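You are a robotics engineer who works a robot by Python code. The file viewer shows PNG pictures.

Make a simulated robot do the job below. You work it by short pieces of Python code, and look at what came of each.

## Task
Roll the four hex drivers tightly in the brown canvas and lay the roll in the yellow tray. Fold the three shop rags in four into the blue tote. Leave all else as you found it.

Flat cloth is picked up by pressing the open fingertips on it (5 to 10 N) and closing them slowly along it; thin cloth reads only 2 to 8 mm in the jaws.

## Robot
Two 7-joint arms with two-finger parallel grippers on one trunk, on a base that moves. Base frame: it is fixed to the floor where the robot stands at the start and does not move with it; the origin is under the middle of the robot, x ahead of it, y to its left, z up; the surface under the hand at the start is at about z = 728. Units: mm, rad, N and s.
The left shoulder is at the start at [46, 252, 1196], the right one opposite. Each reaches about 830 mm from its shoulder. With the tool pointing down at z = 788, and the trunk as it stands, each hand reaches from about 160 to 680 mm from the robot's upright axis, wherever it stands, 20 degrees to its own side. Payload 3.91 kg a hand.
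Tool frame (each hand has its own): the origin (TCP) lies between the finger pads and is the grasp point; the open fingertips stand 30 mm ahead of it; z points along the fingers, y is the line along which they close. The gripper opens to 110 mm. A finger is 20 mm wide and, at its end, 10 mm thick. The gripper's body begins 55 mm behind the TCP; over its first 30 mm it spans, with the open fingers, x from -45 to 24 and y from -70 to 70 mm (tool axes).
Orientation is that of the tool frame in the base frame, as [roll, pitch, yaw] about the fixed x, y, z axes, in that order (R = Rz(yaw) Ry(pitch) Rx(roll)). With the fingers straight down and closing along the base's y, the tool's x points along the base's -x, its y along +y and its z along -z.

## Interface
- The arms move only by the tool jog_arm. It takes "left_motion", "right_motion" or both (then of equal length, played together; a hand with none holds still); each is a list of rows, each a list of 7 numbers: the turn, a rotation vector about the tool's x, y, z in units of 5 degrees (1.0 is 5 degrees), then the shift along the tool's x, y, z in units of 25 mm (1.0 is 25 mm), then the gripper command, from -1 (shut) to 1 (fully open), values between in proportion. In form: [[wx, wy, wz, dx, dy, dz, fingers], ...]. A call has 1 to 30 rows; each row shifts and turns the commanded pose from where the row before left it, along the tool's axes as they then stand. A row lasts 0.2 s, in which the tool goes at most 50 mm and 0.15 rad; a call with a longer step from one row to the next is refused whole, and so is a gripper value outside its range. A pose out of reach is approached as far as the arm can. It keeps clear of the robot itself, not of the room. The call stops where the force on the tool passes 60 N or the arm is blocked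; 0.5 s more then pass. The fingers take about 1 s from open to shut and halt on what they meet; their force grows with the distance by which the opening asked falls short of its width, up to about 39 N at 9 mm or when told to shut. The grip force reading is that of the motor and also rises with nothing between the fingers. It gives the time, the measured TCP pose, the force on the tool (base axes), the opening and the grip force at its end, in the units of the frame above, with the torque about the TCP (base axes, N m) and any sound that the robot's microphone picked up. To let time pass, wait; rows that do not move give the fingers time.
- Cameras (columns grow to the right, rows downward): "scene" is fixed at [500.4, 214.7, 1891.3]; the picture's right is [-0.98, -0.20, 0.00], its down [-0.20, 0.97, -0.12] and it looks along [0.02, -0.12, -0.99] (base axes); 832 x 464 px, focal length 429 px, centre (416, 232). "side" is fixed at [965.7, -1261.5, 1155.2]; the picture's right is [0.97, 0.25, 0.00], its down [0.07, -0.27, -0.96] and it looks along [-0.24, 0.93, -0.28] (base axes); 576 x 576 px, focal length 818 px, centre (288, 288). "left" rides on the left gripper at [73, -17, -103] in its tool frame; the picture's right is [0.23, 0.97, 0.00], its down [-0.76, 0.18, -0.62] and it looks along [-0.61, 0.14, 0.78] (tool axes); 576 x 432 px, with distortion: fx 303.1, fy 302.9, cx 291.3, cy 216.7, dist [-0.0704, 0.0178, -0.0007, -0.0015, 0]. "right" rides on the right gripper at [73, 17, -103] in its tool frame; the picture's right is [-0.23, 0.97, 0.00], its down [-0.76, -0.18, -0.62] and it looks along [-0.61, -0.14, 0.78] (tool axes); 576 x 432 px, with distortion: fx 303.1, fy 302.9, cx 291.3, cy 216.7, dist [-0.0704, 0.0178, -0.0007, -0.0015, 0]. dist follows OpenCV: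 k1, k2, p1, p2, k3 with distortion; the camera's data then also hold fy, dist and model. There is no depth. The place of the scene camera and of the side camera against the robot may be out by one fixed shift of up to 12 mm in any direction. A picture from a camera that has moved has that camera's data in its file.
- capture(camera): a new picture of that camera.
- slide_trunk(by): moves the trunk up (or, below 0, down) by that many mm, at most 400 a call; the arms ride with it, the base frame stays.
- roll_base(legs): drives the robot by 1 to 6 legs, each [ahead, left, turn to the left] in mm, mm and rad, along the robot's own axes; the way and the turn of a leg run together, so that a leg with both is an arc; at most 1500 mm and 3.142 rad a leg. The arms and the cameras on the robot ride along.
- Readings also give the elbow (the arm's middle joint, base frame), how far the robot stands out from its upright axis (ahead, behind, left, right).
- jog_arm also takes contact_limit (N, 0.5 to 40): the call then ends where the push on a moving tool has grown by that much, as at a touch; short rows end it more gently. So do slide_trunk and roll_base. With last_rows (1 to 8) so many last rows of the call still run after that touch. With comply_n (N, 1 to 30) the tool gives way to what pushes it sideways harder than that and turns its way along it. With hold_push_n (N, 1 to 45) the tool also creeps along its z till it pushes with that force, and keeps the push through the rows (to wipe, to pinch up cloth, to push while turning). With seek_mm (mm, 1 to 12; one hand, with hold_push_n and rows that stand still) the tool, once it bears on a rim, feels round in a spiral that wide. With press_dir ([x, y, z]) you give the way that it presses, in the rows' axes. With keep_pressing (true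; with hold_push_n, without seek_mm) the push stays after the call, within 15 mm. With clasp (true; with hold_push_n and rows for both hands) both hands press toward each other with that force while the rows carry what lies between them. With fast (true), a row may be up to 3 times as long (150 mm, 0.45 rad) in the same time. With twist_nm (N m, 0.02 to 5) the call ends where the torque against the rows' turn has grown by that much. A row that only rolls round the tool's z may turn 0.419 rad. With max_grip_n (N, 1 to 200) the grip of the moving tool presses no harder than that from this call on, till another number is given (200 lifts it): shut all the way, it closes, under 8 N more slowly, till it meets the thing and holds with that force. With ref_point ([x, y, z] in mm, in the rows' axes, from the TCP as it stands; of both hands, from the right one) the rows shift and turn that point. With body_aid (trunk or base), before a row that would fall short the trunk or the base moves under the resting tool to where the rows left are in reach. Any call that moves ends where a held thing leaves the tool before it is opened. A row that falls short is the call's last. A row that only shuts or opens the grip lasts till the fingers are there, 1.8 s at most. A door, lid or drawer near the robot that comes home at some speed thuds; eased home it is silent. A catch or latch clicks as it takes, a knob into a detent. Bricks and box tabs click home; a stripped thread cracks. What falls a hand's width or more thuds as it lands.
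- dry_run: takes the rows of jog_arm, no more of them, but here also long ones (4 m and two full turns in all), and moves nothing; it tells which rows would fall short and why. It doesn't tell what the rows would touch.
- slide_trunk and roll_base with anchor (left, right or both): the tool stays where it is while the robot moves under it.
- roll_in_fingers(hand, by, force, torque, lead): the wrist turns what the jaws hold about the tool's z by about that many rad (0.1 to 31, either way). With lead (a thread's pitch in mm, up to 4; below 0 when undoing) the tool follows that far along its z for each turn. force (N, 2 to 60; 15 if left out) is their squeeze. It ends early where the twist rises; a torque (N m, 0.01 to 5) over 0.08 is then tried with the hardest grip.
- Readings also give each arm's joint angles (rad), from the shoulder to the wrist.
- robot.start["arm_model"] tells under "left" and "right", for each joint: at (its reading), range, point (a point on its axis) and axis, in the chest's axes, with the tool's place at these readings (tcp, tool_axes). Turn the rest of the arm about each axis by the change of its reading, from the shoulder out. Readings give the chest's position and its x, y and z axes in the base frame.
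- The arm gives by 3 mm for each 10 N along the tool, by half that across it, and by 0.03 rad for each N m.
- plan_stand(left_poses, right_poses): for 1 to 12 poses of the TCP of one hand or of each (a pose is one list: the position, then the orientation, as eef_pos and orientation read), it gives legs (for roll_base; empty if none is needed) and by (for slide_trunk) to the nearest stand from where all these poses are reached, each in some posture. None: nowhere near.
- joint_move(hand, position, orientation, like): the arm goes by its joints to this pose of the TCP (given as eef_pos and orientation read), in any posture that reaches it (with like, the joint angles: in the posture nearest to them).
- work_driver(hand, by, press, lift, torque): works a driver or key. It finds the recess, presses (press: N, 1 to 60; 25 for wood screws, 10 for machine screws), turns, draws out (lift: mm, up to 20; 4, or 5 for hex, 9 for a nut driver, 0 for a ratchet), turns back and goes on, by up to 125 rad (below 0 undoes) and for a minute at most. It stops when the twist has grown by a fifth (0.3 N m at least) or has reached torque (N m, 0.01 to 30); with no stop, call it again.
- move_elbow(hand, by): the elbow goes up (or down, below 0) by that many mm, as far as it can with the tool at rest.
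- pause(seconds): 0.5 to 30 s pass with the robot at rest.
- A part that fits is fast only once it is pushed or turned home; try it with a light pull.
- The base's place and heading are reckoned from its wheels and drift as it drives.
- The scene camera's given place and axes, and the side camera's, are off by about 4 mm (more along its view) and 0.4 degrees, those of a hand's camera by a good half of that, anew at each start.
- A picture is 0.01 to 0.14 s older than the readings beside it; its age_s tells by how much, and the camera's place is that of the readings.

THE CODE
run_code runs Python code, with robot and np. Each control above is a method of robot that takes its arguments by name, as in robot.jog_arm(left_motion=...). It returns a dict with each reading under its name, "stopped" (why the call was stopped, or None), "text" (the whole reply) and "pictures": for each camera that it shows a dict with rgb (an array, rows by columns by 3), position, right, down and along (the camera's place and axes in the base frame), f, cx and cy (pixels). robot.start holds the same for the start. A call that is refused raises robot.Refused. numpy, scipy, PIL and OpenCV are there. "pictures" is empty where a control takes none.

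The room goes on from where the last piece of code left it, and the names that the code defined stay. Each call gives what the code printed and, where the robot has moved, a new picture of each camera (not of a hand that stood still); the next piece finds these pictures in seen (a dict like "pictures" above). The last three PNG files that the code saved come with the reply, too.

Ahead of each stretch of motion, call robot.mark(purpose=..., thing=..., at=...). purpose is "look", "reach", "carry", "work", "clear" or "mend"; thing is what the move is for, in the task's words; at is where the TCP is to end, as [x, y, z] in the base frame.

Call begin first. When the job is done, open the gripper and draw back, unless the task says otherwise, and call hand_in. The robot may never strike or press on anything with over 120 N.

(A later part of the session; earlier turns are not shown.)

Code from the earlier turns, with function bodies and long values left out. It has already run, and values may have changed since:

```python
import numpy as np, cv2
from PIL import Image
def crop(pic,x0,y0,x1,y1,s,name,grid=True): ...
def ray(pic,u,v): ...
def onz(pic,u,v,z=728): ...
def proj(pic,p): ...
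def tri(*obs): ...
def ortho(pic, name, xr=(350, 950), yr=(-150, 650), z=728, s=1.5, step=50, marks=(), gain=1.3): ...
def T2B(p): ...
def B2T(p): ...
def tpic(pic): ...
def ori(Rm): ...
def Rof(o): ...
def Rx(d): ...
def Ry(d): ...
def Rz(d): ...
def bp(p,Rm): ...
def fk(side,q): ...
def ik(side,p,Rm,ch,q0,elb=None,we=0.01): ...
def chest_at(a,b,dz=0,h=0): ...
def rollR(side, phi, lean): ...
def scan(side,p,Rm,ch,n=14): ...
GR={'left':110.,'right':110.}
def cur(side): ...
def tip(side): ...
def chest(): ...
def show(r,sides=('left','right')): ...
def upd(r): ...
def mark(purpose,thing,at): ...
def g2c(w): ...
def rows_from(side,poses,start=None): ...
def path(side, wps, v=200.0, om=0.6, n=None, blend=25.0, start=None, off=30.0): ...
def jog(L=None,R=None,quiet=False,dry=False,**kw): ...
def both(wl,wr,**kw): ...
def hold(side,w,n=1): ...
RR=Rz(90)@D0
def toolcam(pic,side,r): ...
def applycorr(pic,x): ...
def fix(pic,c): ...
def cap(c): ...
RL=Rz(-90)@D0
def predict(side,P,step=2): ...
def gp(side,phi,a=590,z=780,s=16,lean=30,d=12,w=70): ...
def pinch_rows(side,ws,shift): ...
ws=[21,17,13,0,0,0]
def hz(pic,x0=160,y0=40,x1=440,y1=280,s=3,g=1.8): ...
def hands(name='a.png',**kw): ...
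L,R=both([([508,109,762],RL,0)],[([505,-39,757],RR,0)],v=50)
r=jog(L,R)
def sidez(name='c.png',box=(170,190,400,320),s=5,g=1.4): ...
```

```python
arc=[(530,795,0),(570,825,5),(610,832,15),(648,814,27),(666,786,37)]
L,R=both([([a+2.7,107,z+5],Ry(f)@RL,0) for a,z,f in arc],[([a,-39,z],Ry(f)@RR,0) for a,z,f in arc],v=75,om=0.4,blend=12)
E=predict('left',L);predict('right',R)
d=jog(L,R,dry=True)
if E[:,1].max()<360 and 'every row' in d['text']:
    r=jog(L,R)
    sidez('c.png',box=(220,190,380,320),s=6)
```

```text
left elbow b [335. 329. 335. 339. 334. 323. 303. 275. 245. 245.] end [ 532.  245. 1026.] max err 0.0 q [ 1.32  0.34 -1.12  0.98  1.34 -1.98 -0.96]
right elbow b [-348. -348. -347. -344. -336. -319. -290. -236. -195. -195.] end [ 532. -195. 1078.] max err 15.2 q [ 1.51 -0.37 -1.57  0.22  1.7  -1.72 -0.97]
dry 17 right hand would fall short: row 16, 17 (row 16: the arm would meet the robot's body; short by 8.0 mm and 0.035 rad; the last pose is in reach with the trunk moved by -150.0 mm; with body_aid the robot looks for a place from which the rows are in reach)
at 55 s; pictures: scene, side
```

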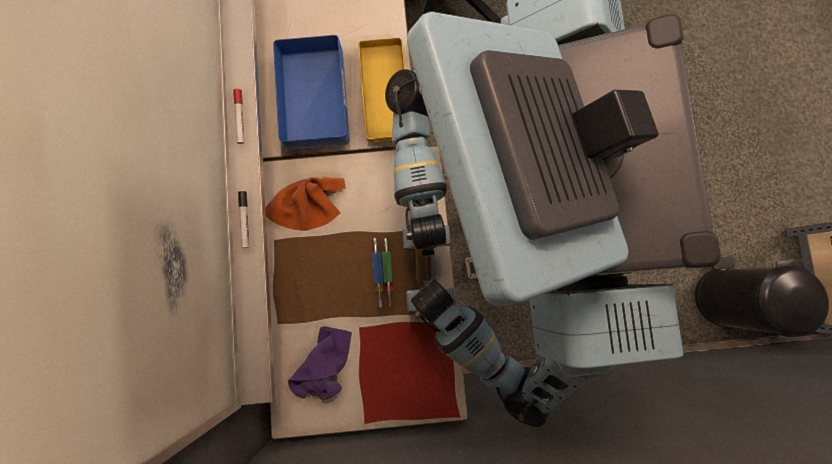

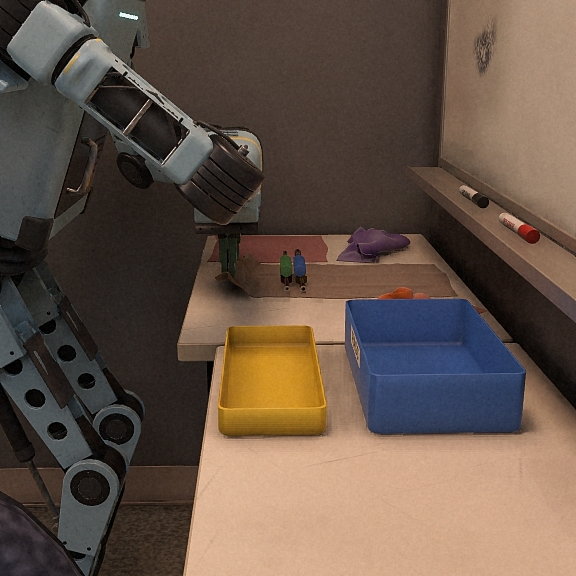

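```python
arc=[(530,795,0,3),(570,825,5,6),(610,832,13,10),(648,814,21,13),(666,786,28,15)]
L,R=both([([a+2.7,107,z+5],rollR('left',f,l*0.5),0) for a,z,f,l in arc],[([a,-39,z],rollR('right',f,l),0) for a,z,f,l in arc],v=75,om=0.4,blend=12)
E=predict('left',L);predict('right',R)
d=jog(L+[(np.array([668,107,757])-30*L[-1][1][:,2],L[-1][1],0)],R+[(np.array([665,-39,752])-30*R[-1][1][:,2],R[-1][1],0)],dry=True)
if E[:,1].max()<360 and 'every row' in d['text']:
    r=jog(L,R)
    sidez('c.png',box=(220,190,380,320),s=6)
```

```text
left elbow b [336. 332. 330. 335. 332. 323. 307. 288. 270. 270.] end [493. 270. 987.] max err 0.0 q [ 1.13  0.4  -0.8   1.24  1.15 -1.97 -0.93]
right elbow b [-350. -356. -362. -365. -365. -360. -347. -326. -302. -302.] end [ 542. -302. 1027.] max err 0.0 q [ 1.35 -0.04 -1.2   0.85  1.43 -1.59 -0.71]
dry 18 every row is in reach
t 59.2 stopped: None
  left tip [668.1 106.6 790.5] z [-0.47 -0.13 -0.88] w 0.8 gf 39.3 F [-0.2 -0.5 -0.3] elb [ 507.  293. 1018.] q [ 1.25  0.48 -1.07  1.24  1.37 -1.83 -0.88]
  right tip [665.7 -40.1 786.2] z [-0.45  0.27 -0.85] w 1.3 gf 39.1 F [-0.1  1.2  0. ] elb [ 543. -306. 1026.] q [ 1.35 -0.03 -1.21  0.88  1.44 -1.58 -0.7 ]
at 59 s; pictures: scene, right, left, side, c.png
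```

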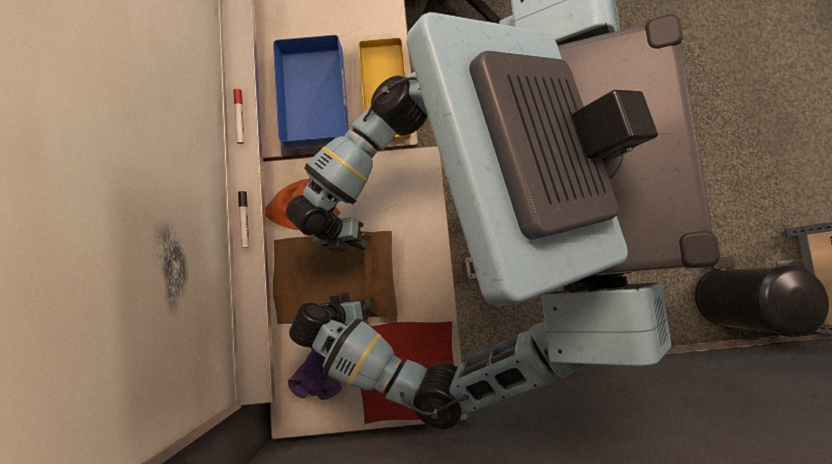

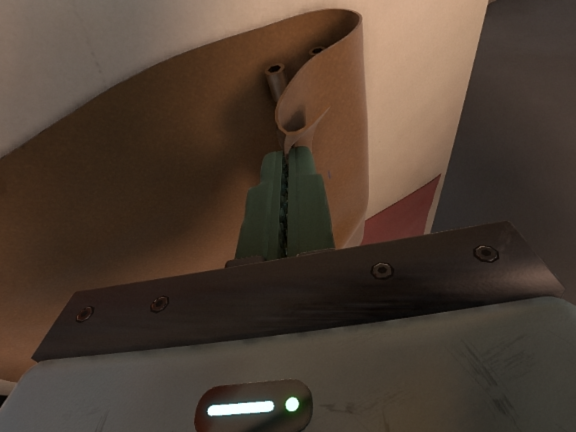

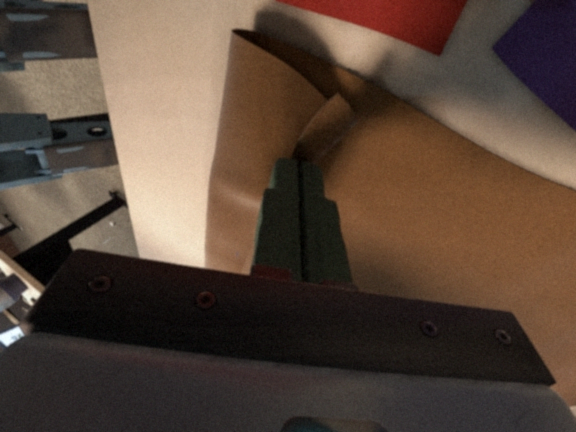

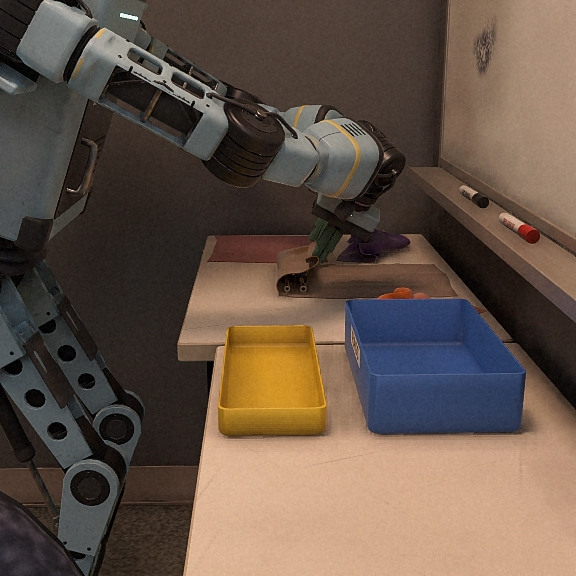

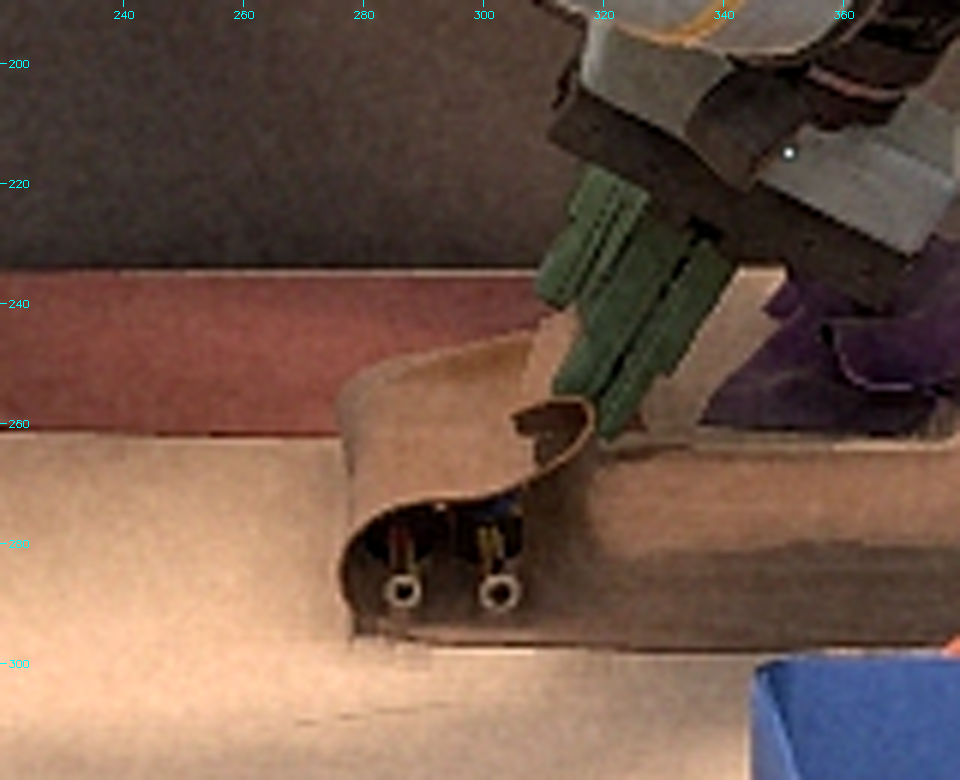

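```python
mark('work','brown canvas (tuck end down)',[679,-47,773])
RLf=rollR('left',30,7.5);RRf=rollR('right',30,15)
L,R=both([([671,107,770],RLf,0),([668,107,752],RLf,0)],[([668,-39,765],RRf,0),([665,-39,747],RRf,0)],v=35,blend=5)
r=jog(L,R)
sidez('c.png',box=(220,190,380,320),s=6)
hands('a.png',x0=140,y0=0,x1=440,y1=260)
```

```text
t 61.0 stopped: None
  left tip [668.4 106.5 751.5] z [-0.5  -0.13 -0.86] w 0.8 gf 38.8 F [-0.2 -0.7  0.3] elb [ 510.  272. 1007.] q [ 1.23  0.42 -1.09  1.08  1.34 -1.78 -0.97]
  right tip [664.9 -38.8 747.2] z [-0.49  0.26 -0.83] w 1.3 gf 38.8 F [-0.2  1.6  0.5] elb [ 535. -270. 1025.] q [ 1.34 -0.14 -1.21  0.6   1.43 -1.56 -0.86]
at 61 s; pictures: scene, right, left, side, c.png, a.png
```

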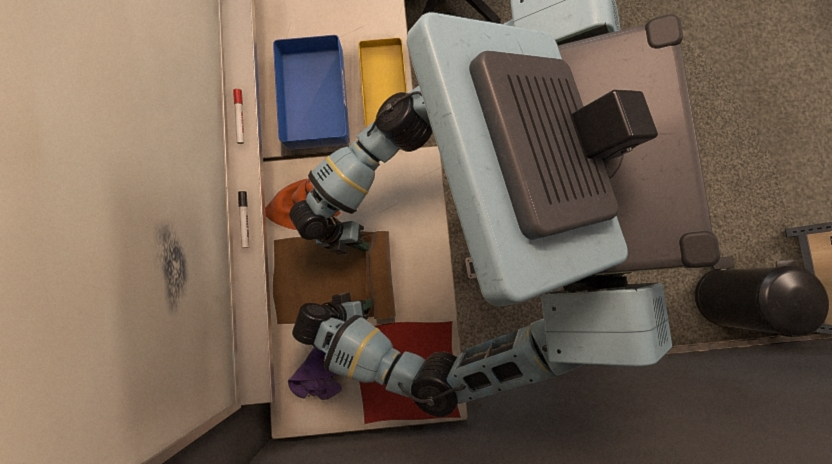

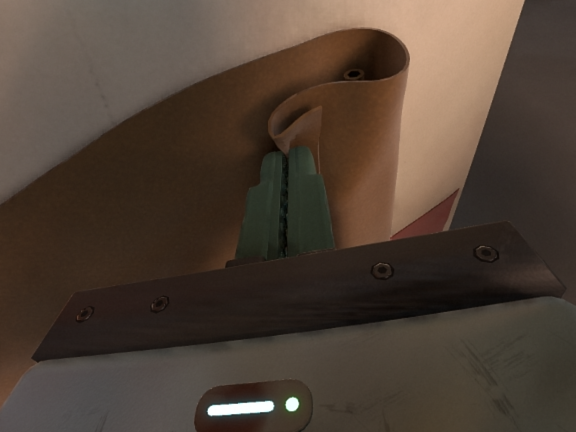

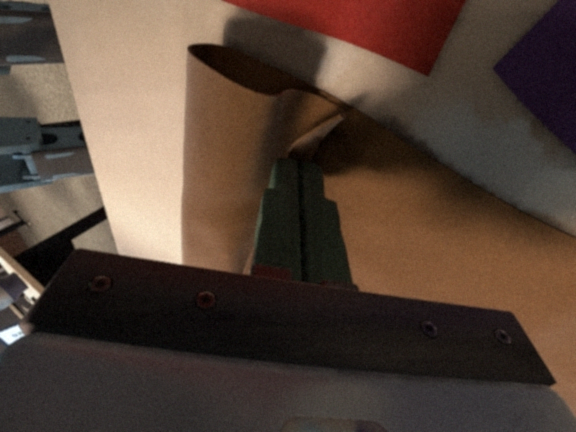

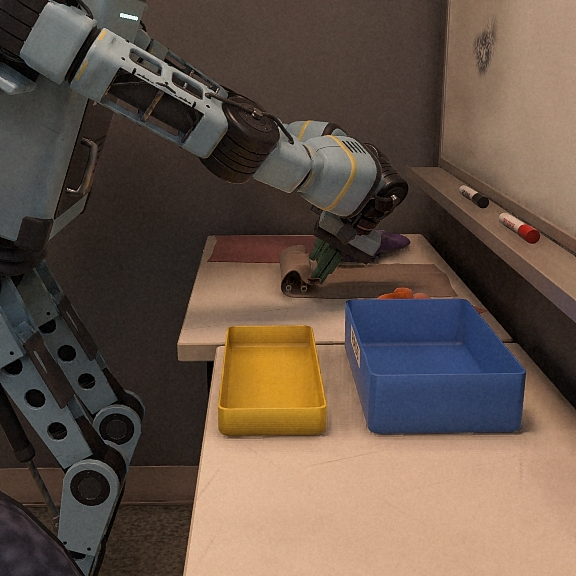

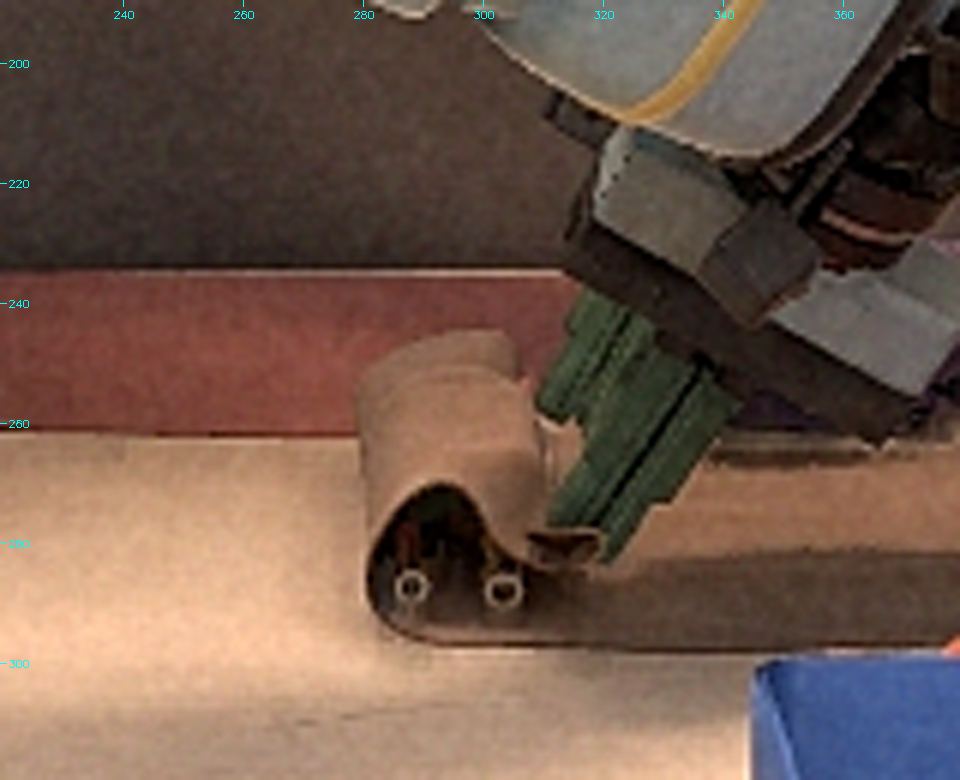

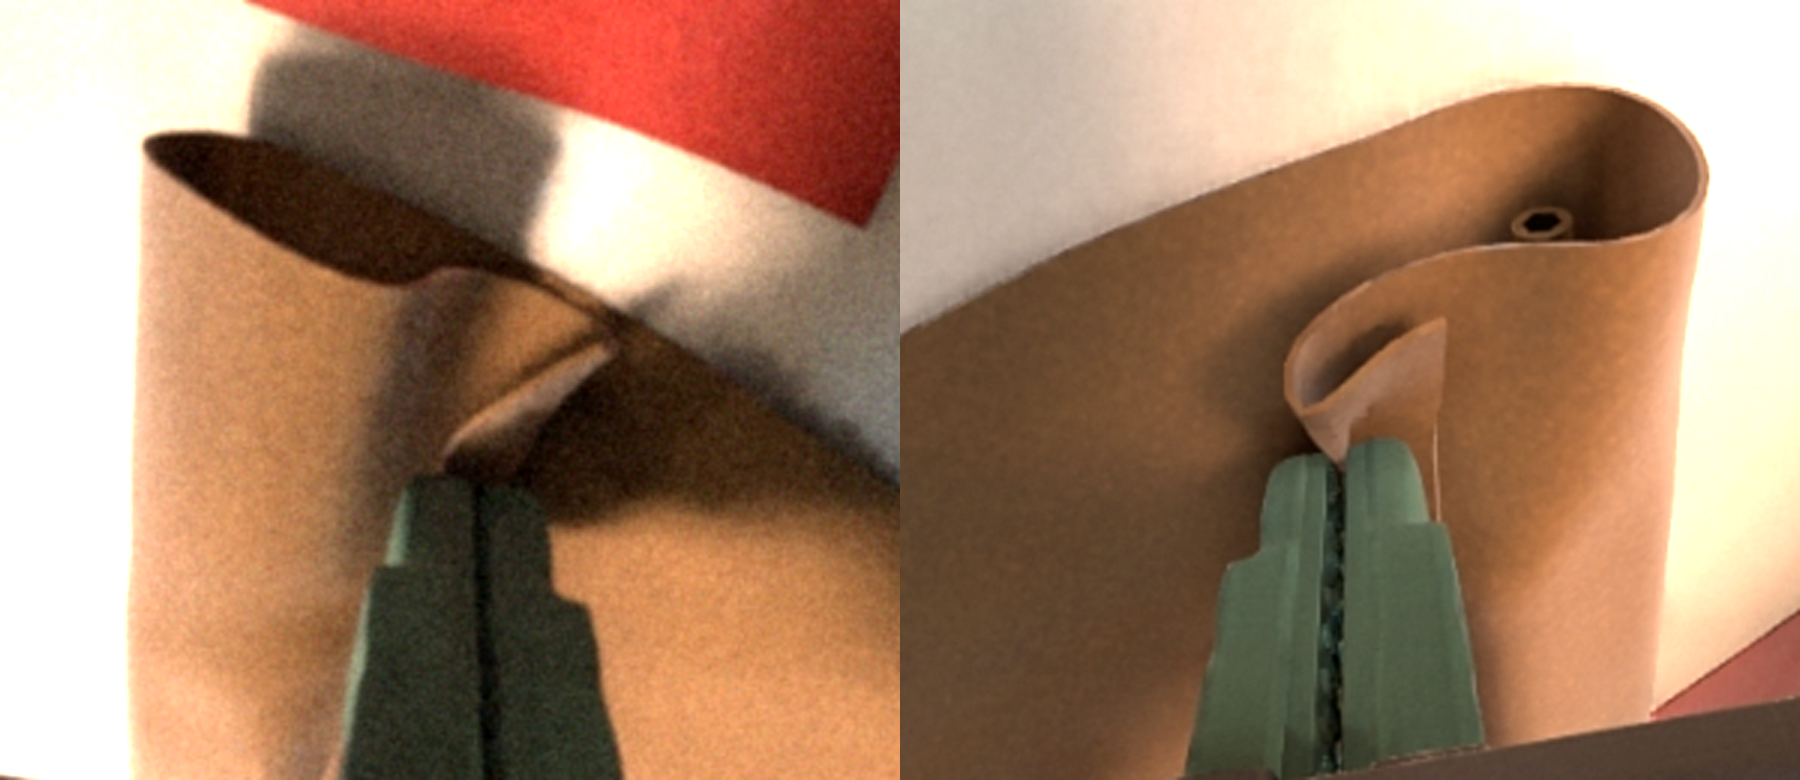

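```python
mark('clear','brown canvas (end)',[700,-50,820])
L,R=both([([673,107,749],RLf,13)],[([670,-39,744.5],RRf,13)],v=20)
r=jog(L+[L[-1]],R+[R[-1]],quiet=True)
L,R=both([([696,107,757],rollR('left',22,7.5),14),([685,112,800],rollR('left',10,12),30)],[([693,-39,752],rollR('right',22,15),14),([675,-35,800],rollR('right',10,22),40)],v=70,blend=8)
predict('left',L)
r=jog(L,R)
sidez('c.png',box=(220,190,380,320),s=6)
hands('a.png',x0=140,y0=0,x1=440,y1=260,g=1.2)
```

```text
left elbow b [271. 289. 321. 341. 341.] end [ 474.  341. 1016.] max err 0.0 q [ 1.17  0.65 -1.    1.55  1.26 -1.6  -0.83]
t 64.0 stopped: None
  left tip [684.7 112.4 800.7] z [-0.17 -0.21 -0.96] w 30.9 gf 0.0 F [-0.1  0.3 -0.1] elb [ 473.  342. 1016.] q [ 1.16  0.65 -0.99  1.56  1.26 -1.6  -0.82]
  right tip [674.9 -36.1 799.7] z [-0.16  0.37 -0.91] w 40.6 gf 0.1 F [-0.1  0.2 -0.1] elb [ 535. -371. 1011.] q [ 1.3   0.17 -1.24  1.32  1.27 -1.35 -0.53]
at 64 s; pictures: scene, right, left, side, c.png, a.png
```

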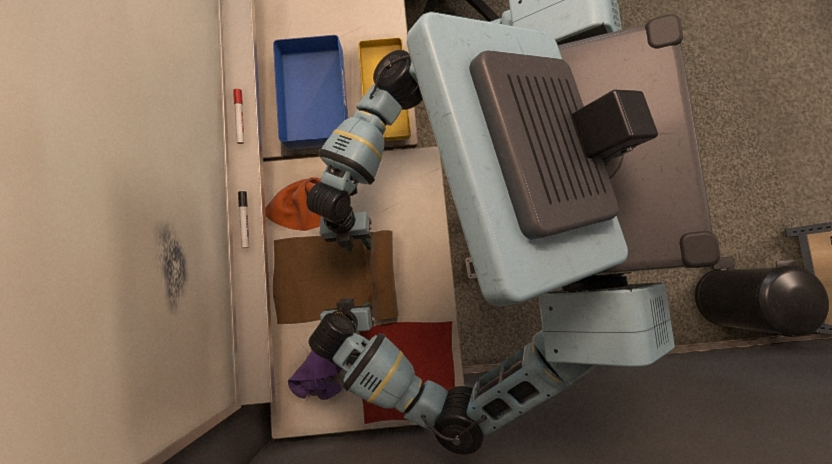

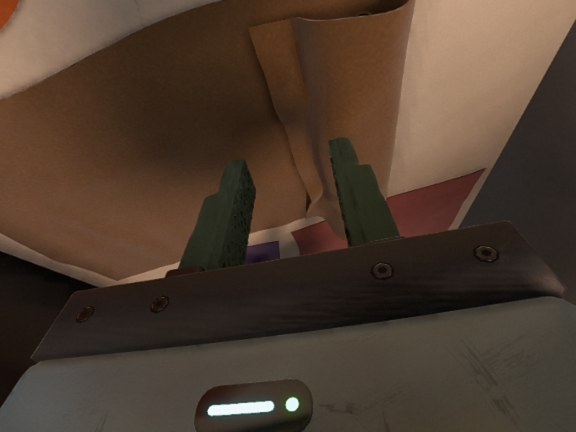

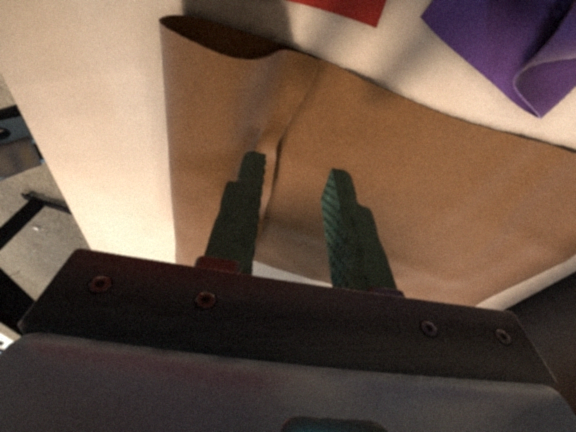

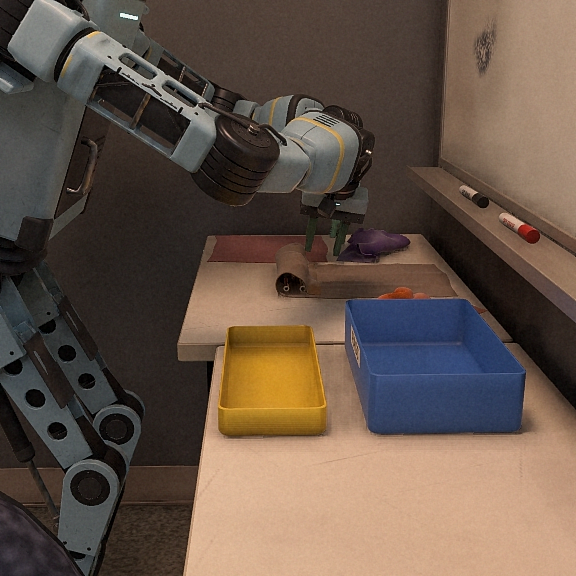

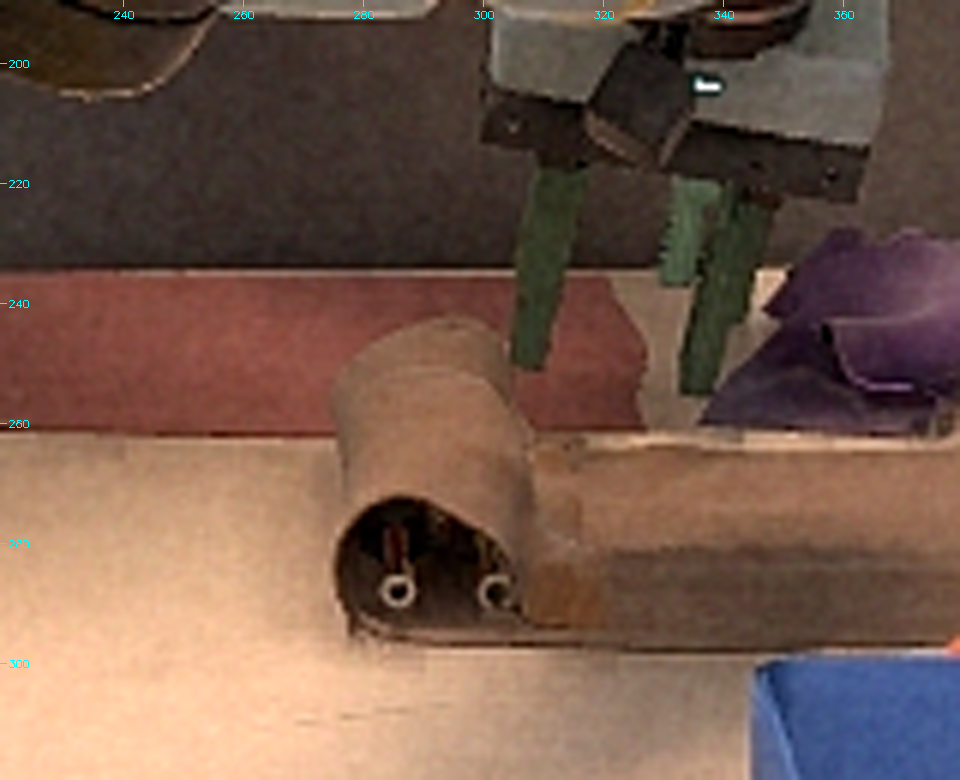

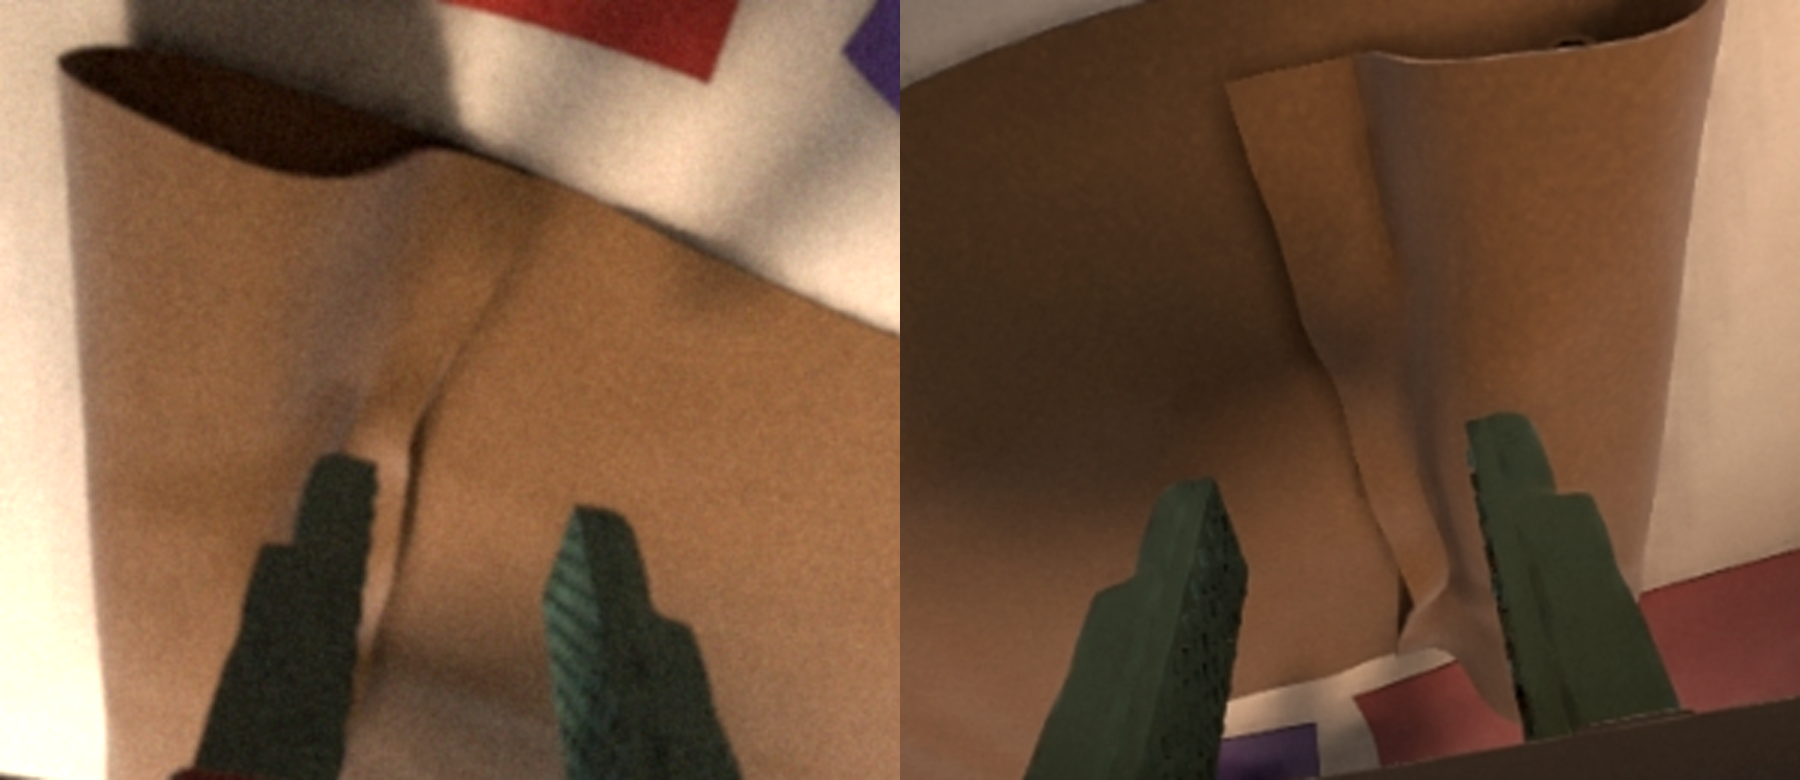

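```python
OFF={'left':np.array([2.7,3.5,3.5]),'right':np.zeros(3)}
BC=31.;SS=19.;LEAN=30.
def gt(side,phi,a,z,d=13,w=70,s=None,dy=0,lean=None):
    # fingertip waypoint for a grip round the roll's axis (a,z)
    Rm=rollR(side,phi,LEAN if lean is None else lean);s=SS if s is None else s
    c=np.array([a,BC+(s if side=='left' else -s),z])+OFF[side]
    return (c+d*Rm[:,2]+dy*(Ry(phi)@np.array([1.,0,0])),Rm,w)
mark('reach','hex drivers in canvas',gt('right',0,625,749.5,d=-16)[0])
r=upd(robot.move_elbow(hand='left',by=-70));show(r,['left'])
L,R=both([gt('left',-15,620,790,d=-40,w=60,s=40),gt('left',-40,590,772,d=-50,w=76)],[gt('right',0,625,749.5,d=-50,w=78),gt('right',0,625,749.5,d=-28,w=78)],v=120,blend=15)
E=predict('left',L);predict('right',R)
d=jog(L,R,dry=True)
if E[:,1].max()<362 and 'every row' in d['text']:
    r=jog(L,R)
    sidez('c.png',box=(220,190,380,320),s=6)
```

```text
t 65.4 stopped: None
  left tip [684.5 111.7 799.8] z [-0.17 -0.21 -0.96] w 30.9 gf 0.1 F [ 0.1  0.7 -0.3] elb [444. 280. 947.] q [ 0.91  0.41 -0.5   1.55  0.9  -1.9  -0.99]
left elbow b [288. 311. 326. 331. 325. 323.] end [167. 323. 919.] max err 0.0 q [-0.07  0.52 -0.18  2.34  0.62 -0.96 -1.32]
right elbow b [-374. -387. -397. -404. -396. -394.] end [ 499. -394.  970.] max err 0.0 q [ 1.14  0.24 -1.29  1.59  1.01 -1.13 -0.39]
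dry 10 every row is in reach
t 68.0 stopped: None
  left tip [565.4  78.9 809.5] z [ 0.56 -0.5  -0.67] w 77.0 gf 0.0 F [ 0.   0.5 -0.1] elb [187. 359. 938.] q [-0.03  0.67 -0.28  2.34  0.57 -0.88 -1.16]
  right tip [625.5  -2.  774.1] z [ 0.    0.5  -0.87] w 77.5 gf 0.0 F [-0.1  0.4 -0.2] elb [ 499. -394.  972.] q [ 1.14  0.24 -1.3   1.58  1.01 -1.12 -0.39]
at 68 s; pictures: scene, right, left, side, c.png
```

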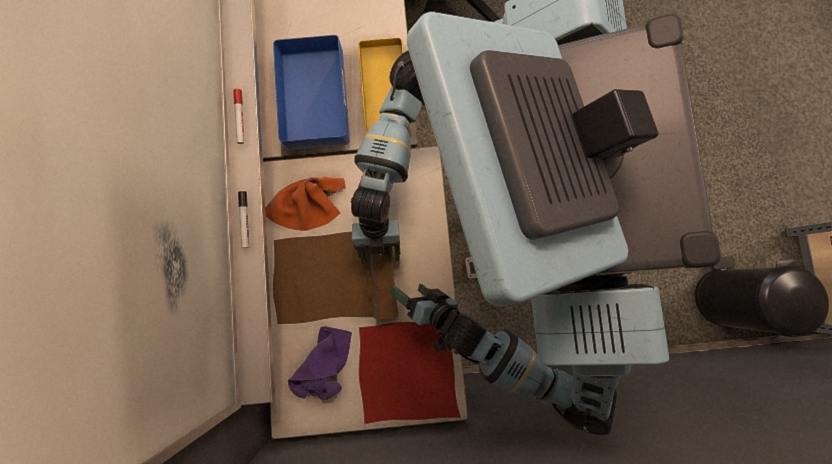

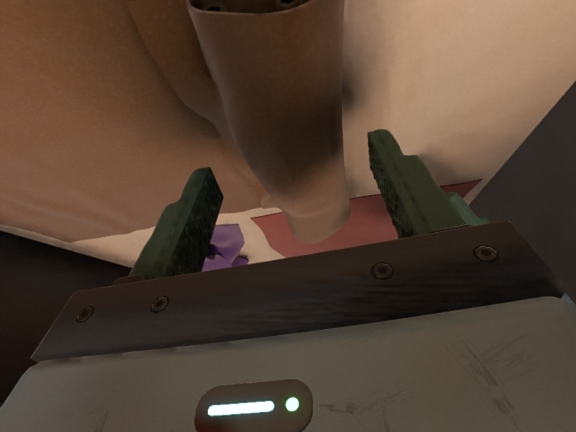

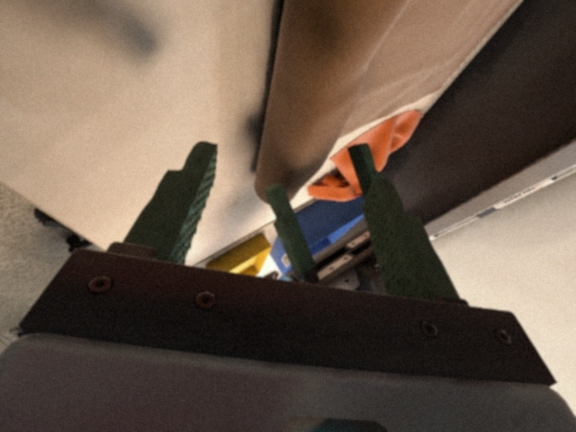

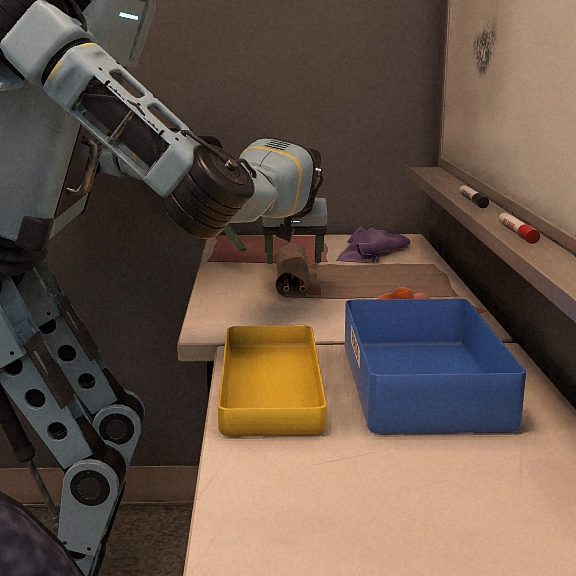

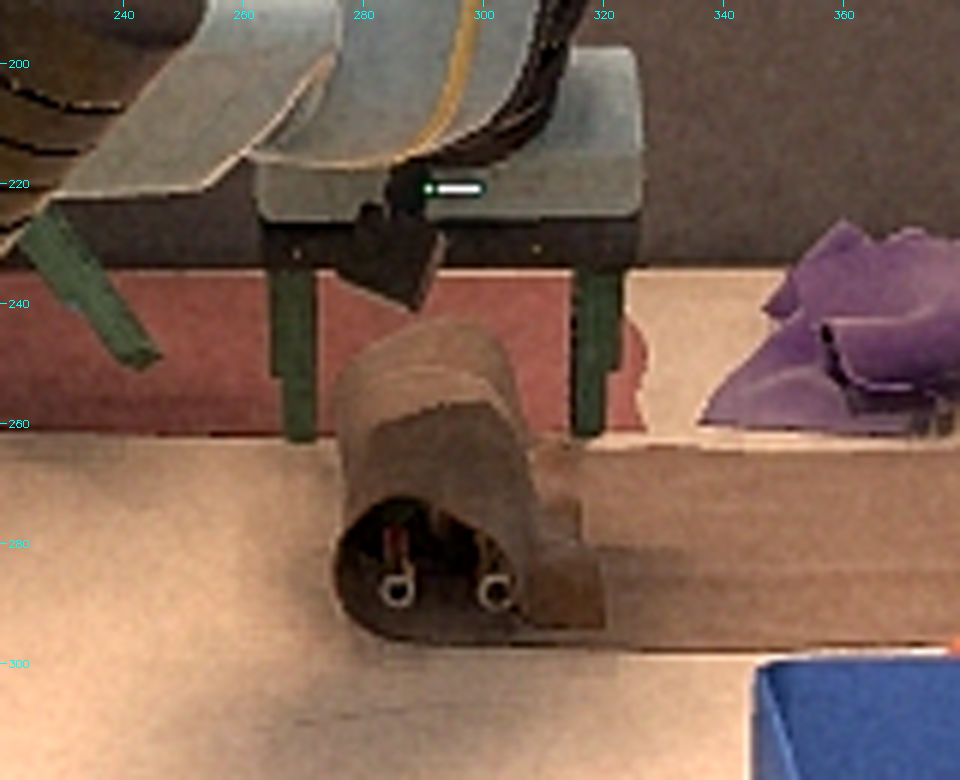

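```python
R=path('right',[gt('right',0,624.5,749.5,d=14,w=74)],v=50)
r=jog(R=R,quiet=True)
p,Rm=cur('right')
r=jog(R=[(p,Rm,w) for w in (67,60,54,0,0)],max_grip_n=15)
sidez('c.png',box=(220,190,380,320),s=6)
```

```text
t 71.6 stopped: None
  right tip [624.3  20.2 737.4] z [-0.    0.5  -0.87] w 49.7 gf 14.3 F [0.2 0.6 0.3] elb [ 492. -367.  960.] q [ 1.1   0.16 -1.32  1.44  0.98 -1.05 -0.43]
at 72 s; pictures: scene, right, side, c.png
```

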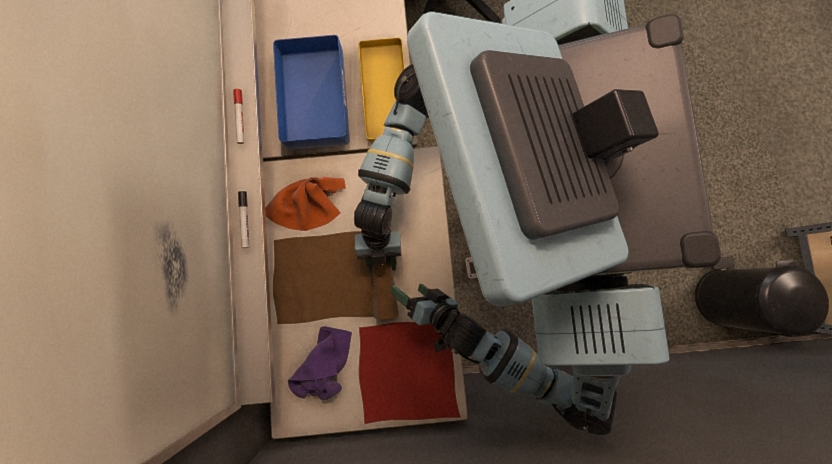

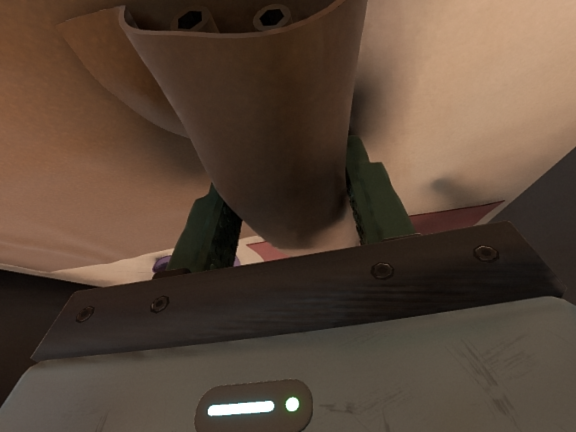

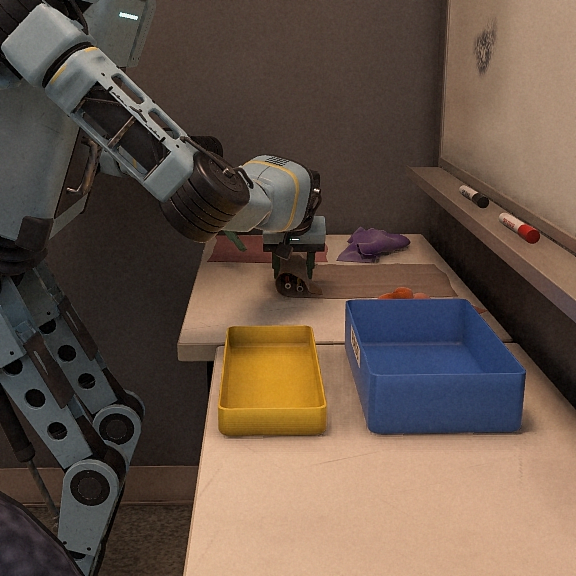

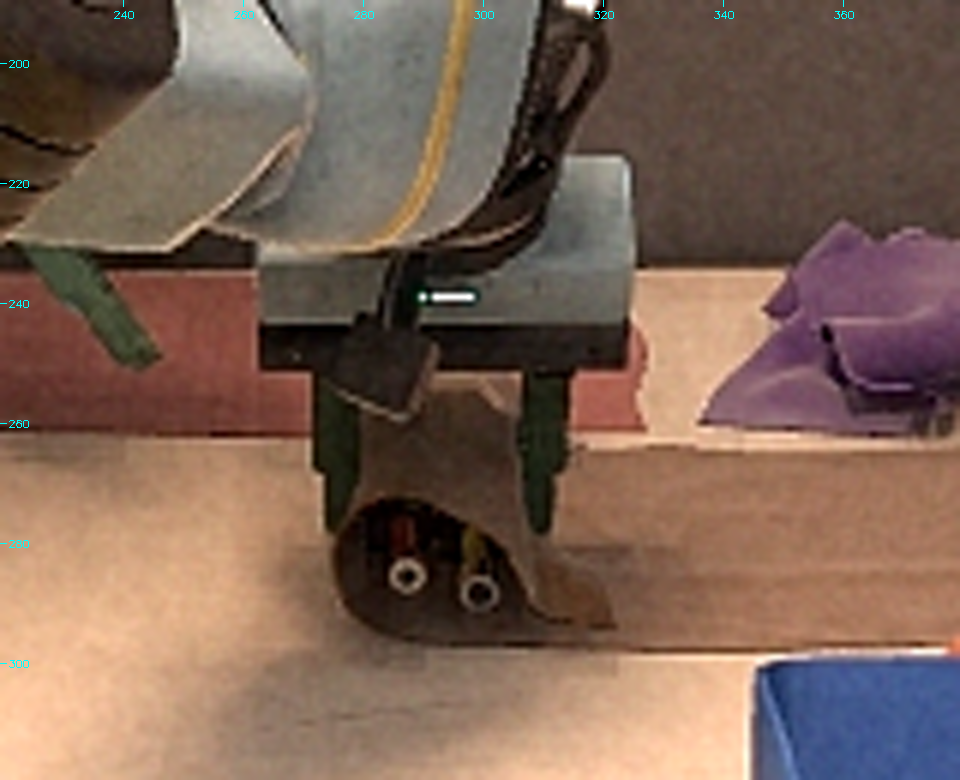

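```python
mark('work','hex drivers in canvas (roll)',gt('right',52,580,772,d=-16)[0])
R=path('right',[gt('right',10,615,772,d=14,w=0),gt('right',30,595,784,d=14,w=0),gt('right',52,576,784,d=14,w=0),gt('right',52,580,772,d=14,w=0)],v=55,om=0.45,blend=5,off=16+14)
predict('right',R)
d=jog(R=R,dry=True)
if 'every row' in d['text']:
    r=jog(R=R)
    sidez('c.png',box=(200,190,360,320),s=6)
```

```text
right elbow b [-366. -362. -351. -338. -321. -300. -287. -287.] end [ 501. -287.  975.] max err 0.0 q [ 1.14 -0.09 -1.11  0.79  1.67 -1.57 -0.65]
dry 13 every row is in reach
t 74.6 stopped: None
  right tip [570.8  18.6 771. ] z [-0.69  0.51 -0.51] w 24.2 gf 14.5 F [ 0.4 -0.4 13.2] elb [ 503. -289.  976.] q [ 1.15 -0.08 -1.11  0.79  1.7  -1.57 -0.65]
at 75 s; pictures: scene, right, side, c.png
```

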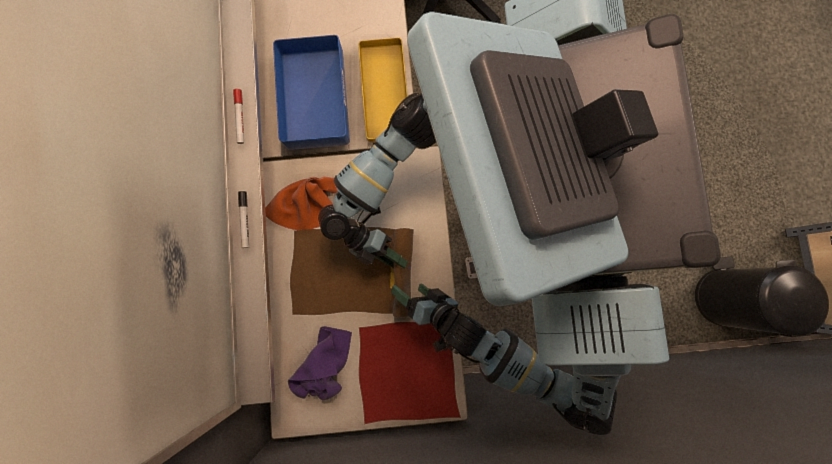

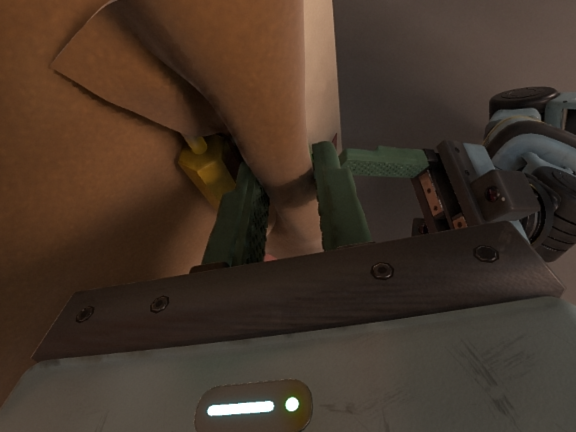

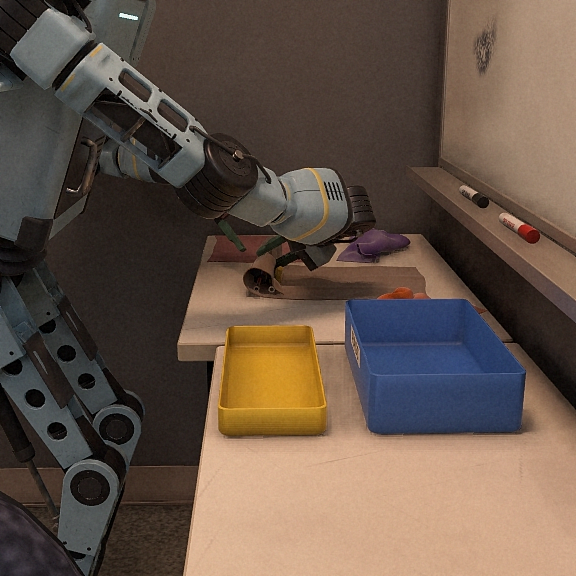

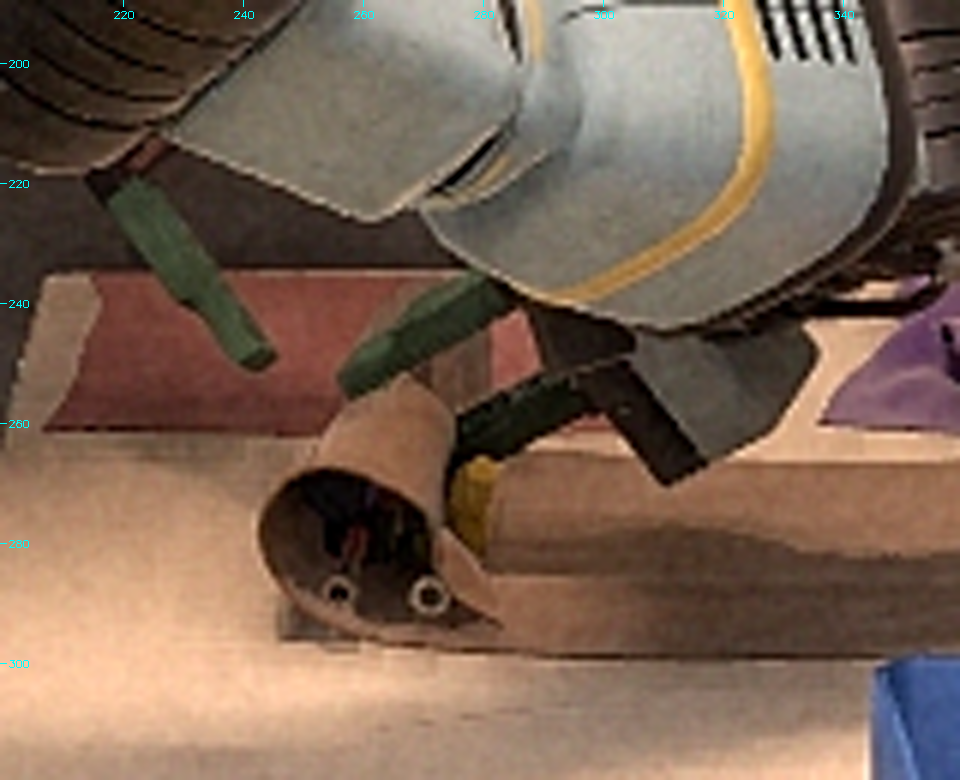

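```python
def avgcap(c,n=6):
    ps=[cap(c) for i in range(n)];q=ps[0];q['rgb']=np.mean([p['rgb'].astype(float) for p in ps],0);return q
def gam(im,g=0.6): return (255*(np.clip(im,0,255)/255.)**g).astype(np.uint8)
q=avgcap('side');q['rgb']=gam(q['rgb']);crop(q,230,235,310,310,11,'a.png')
l=avgcap('left');rr=avgcap('right')
Image.fromarray(np.hstack([cv2.resize(gam(x['rgb'][:300,40:440]),None,fx=2.3,fy=2.3,interpolation=cv2.INTER_CUBIC) for x in (l,rr)])).save('b.png')
q=avgcap('scene');q['rgb']=gam(q['rgb'],0.8);ortho(q,'c.png',xr=(480,760),yr=(-130,200),z=738,s=3,step=20,gain=1)
```

```text
at 75 s; pictures: a.png, b.png, c.png
```

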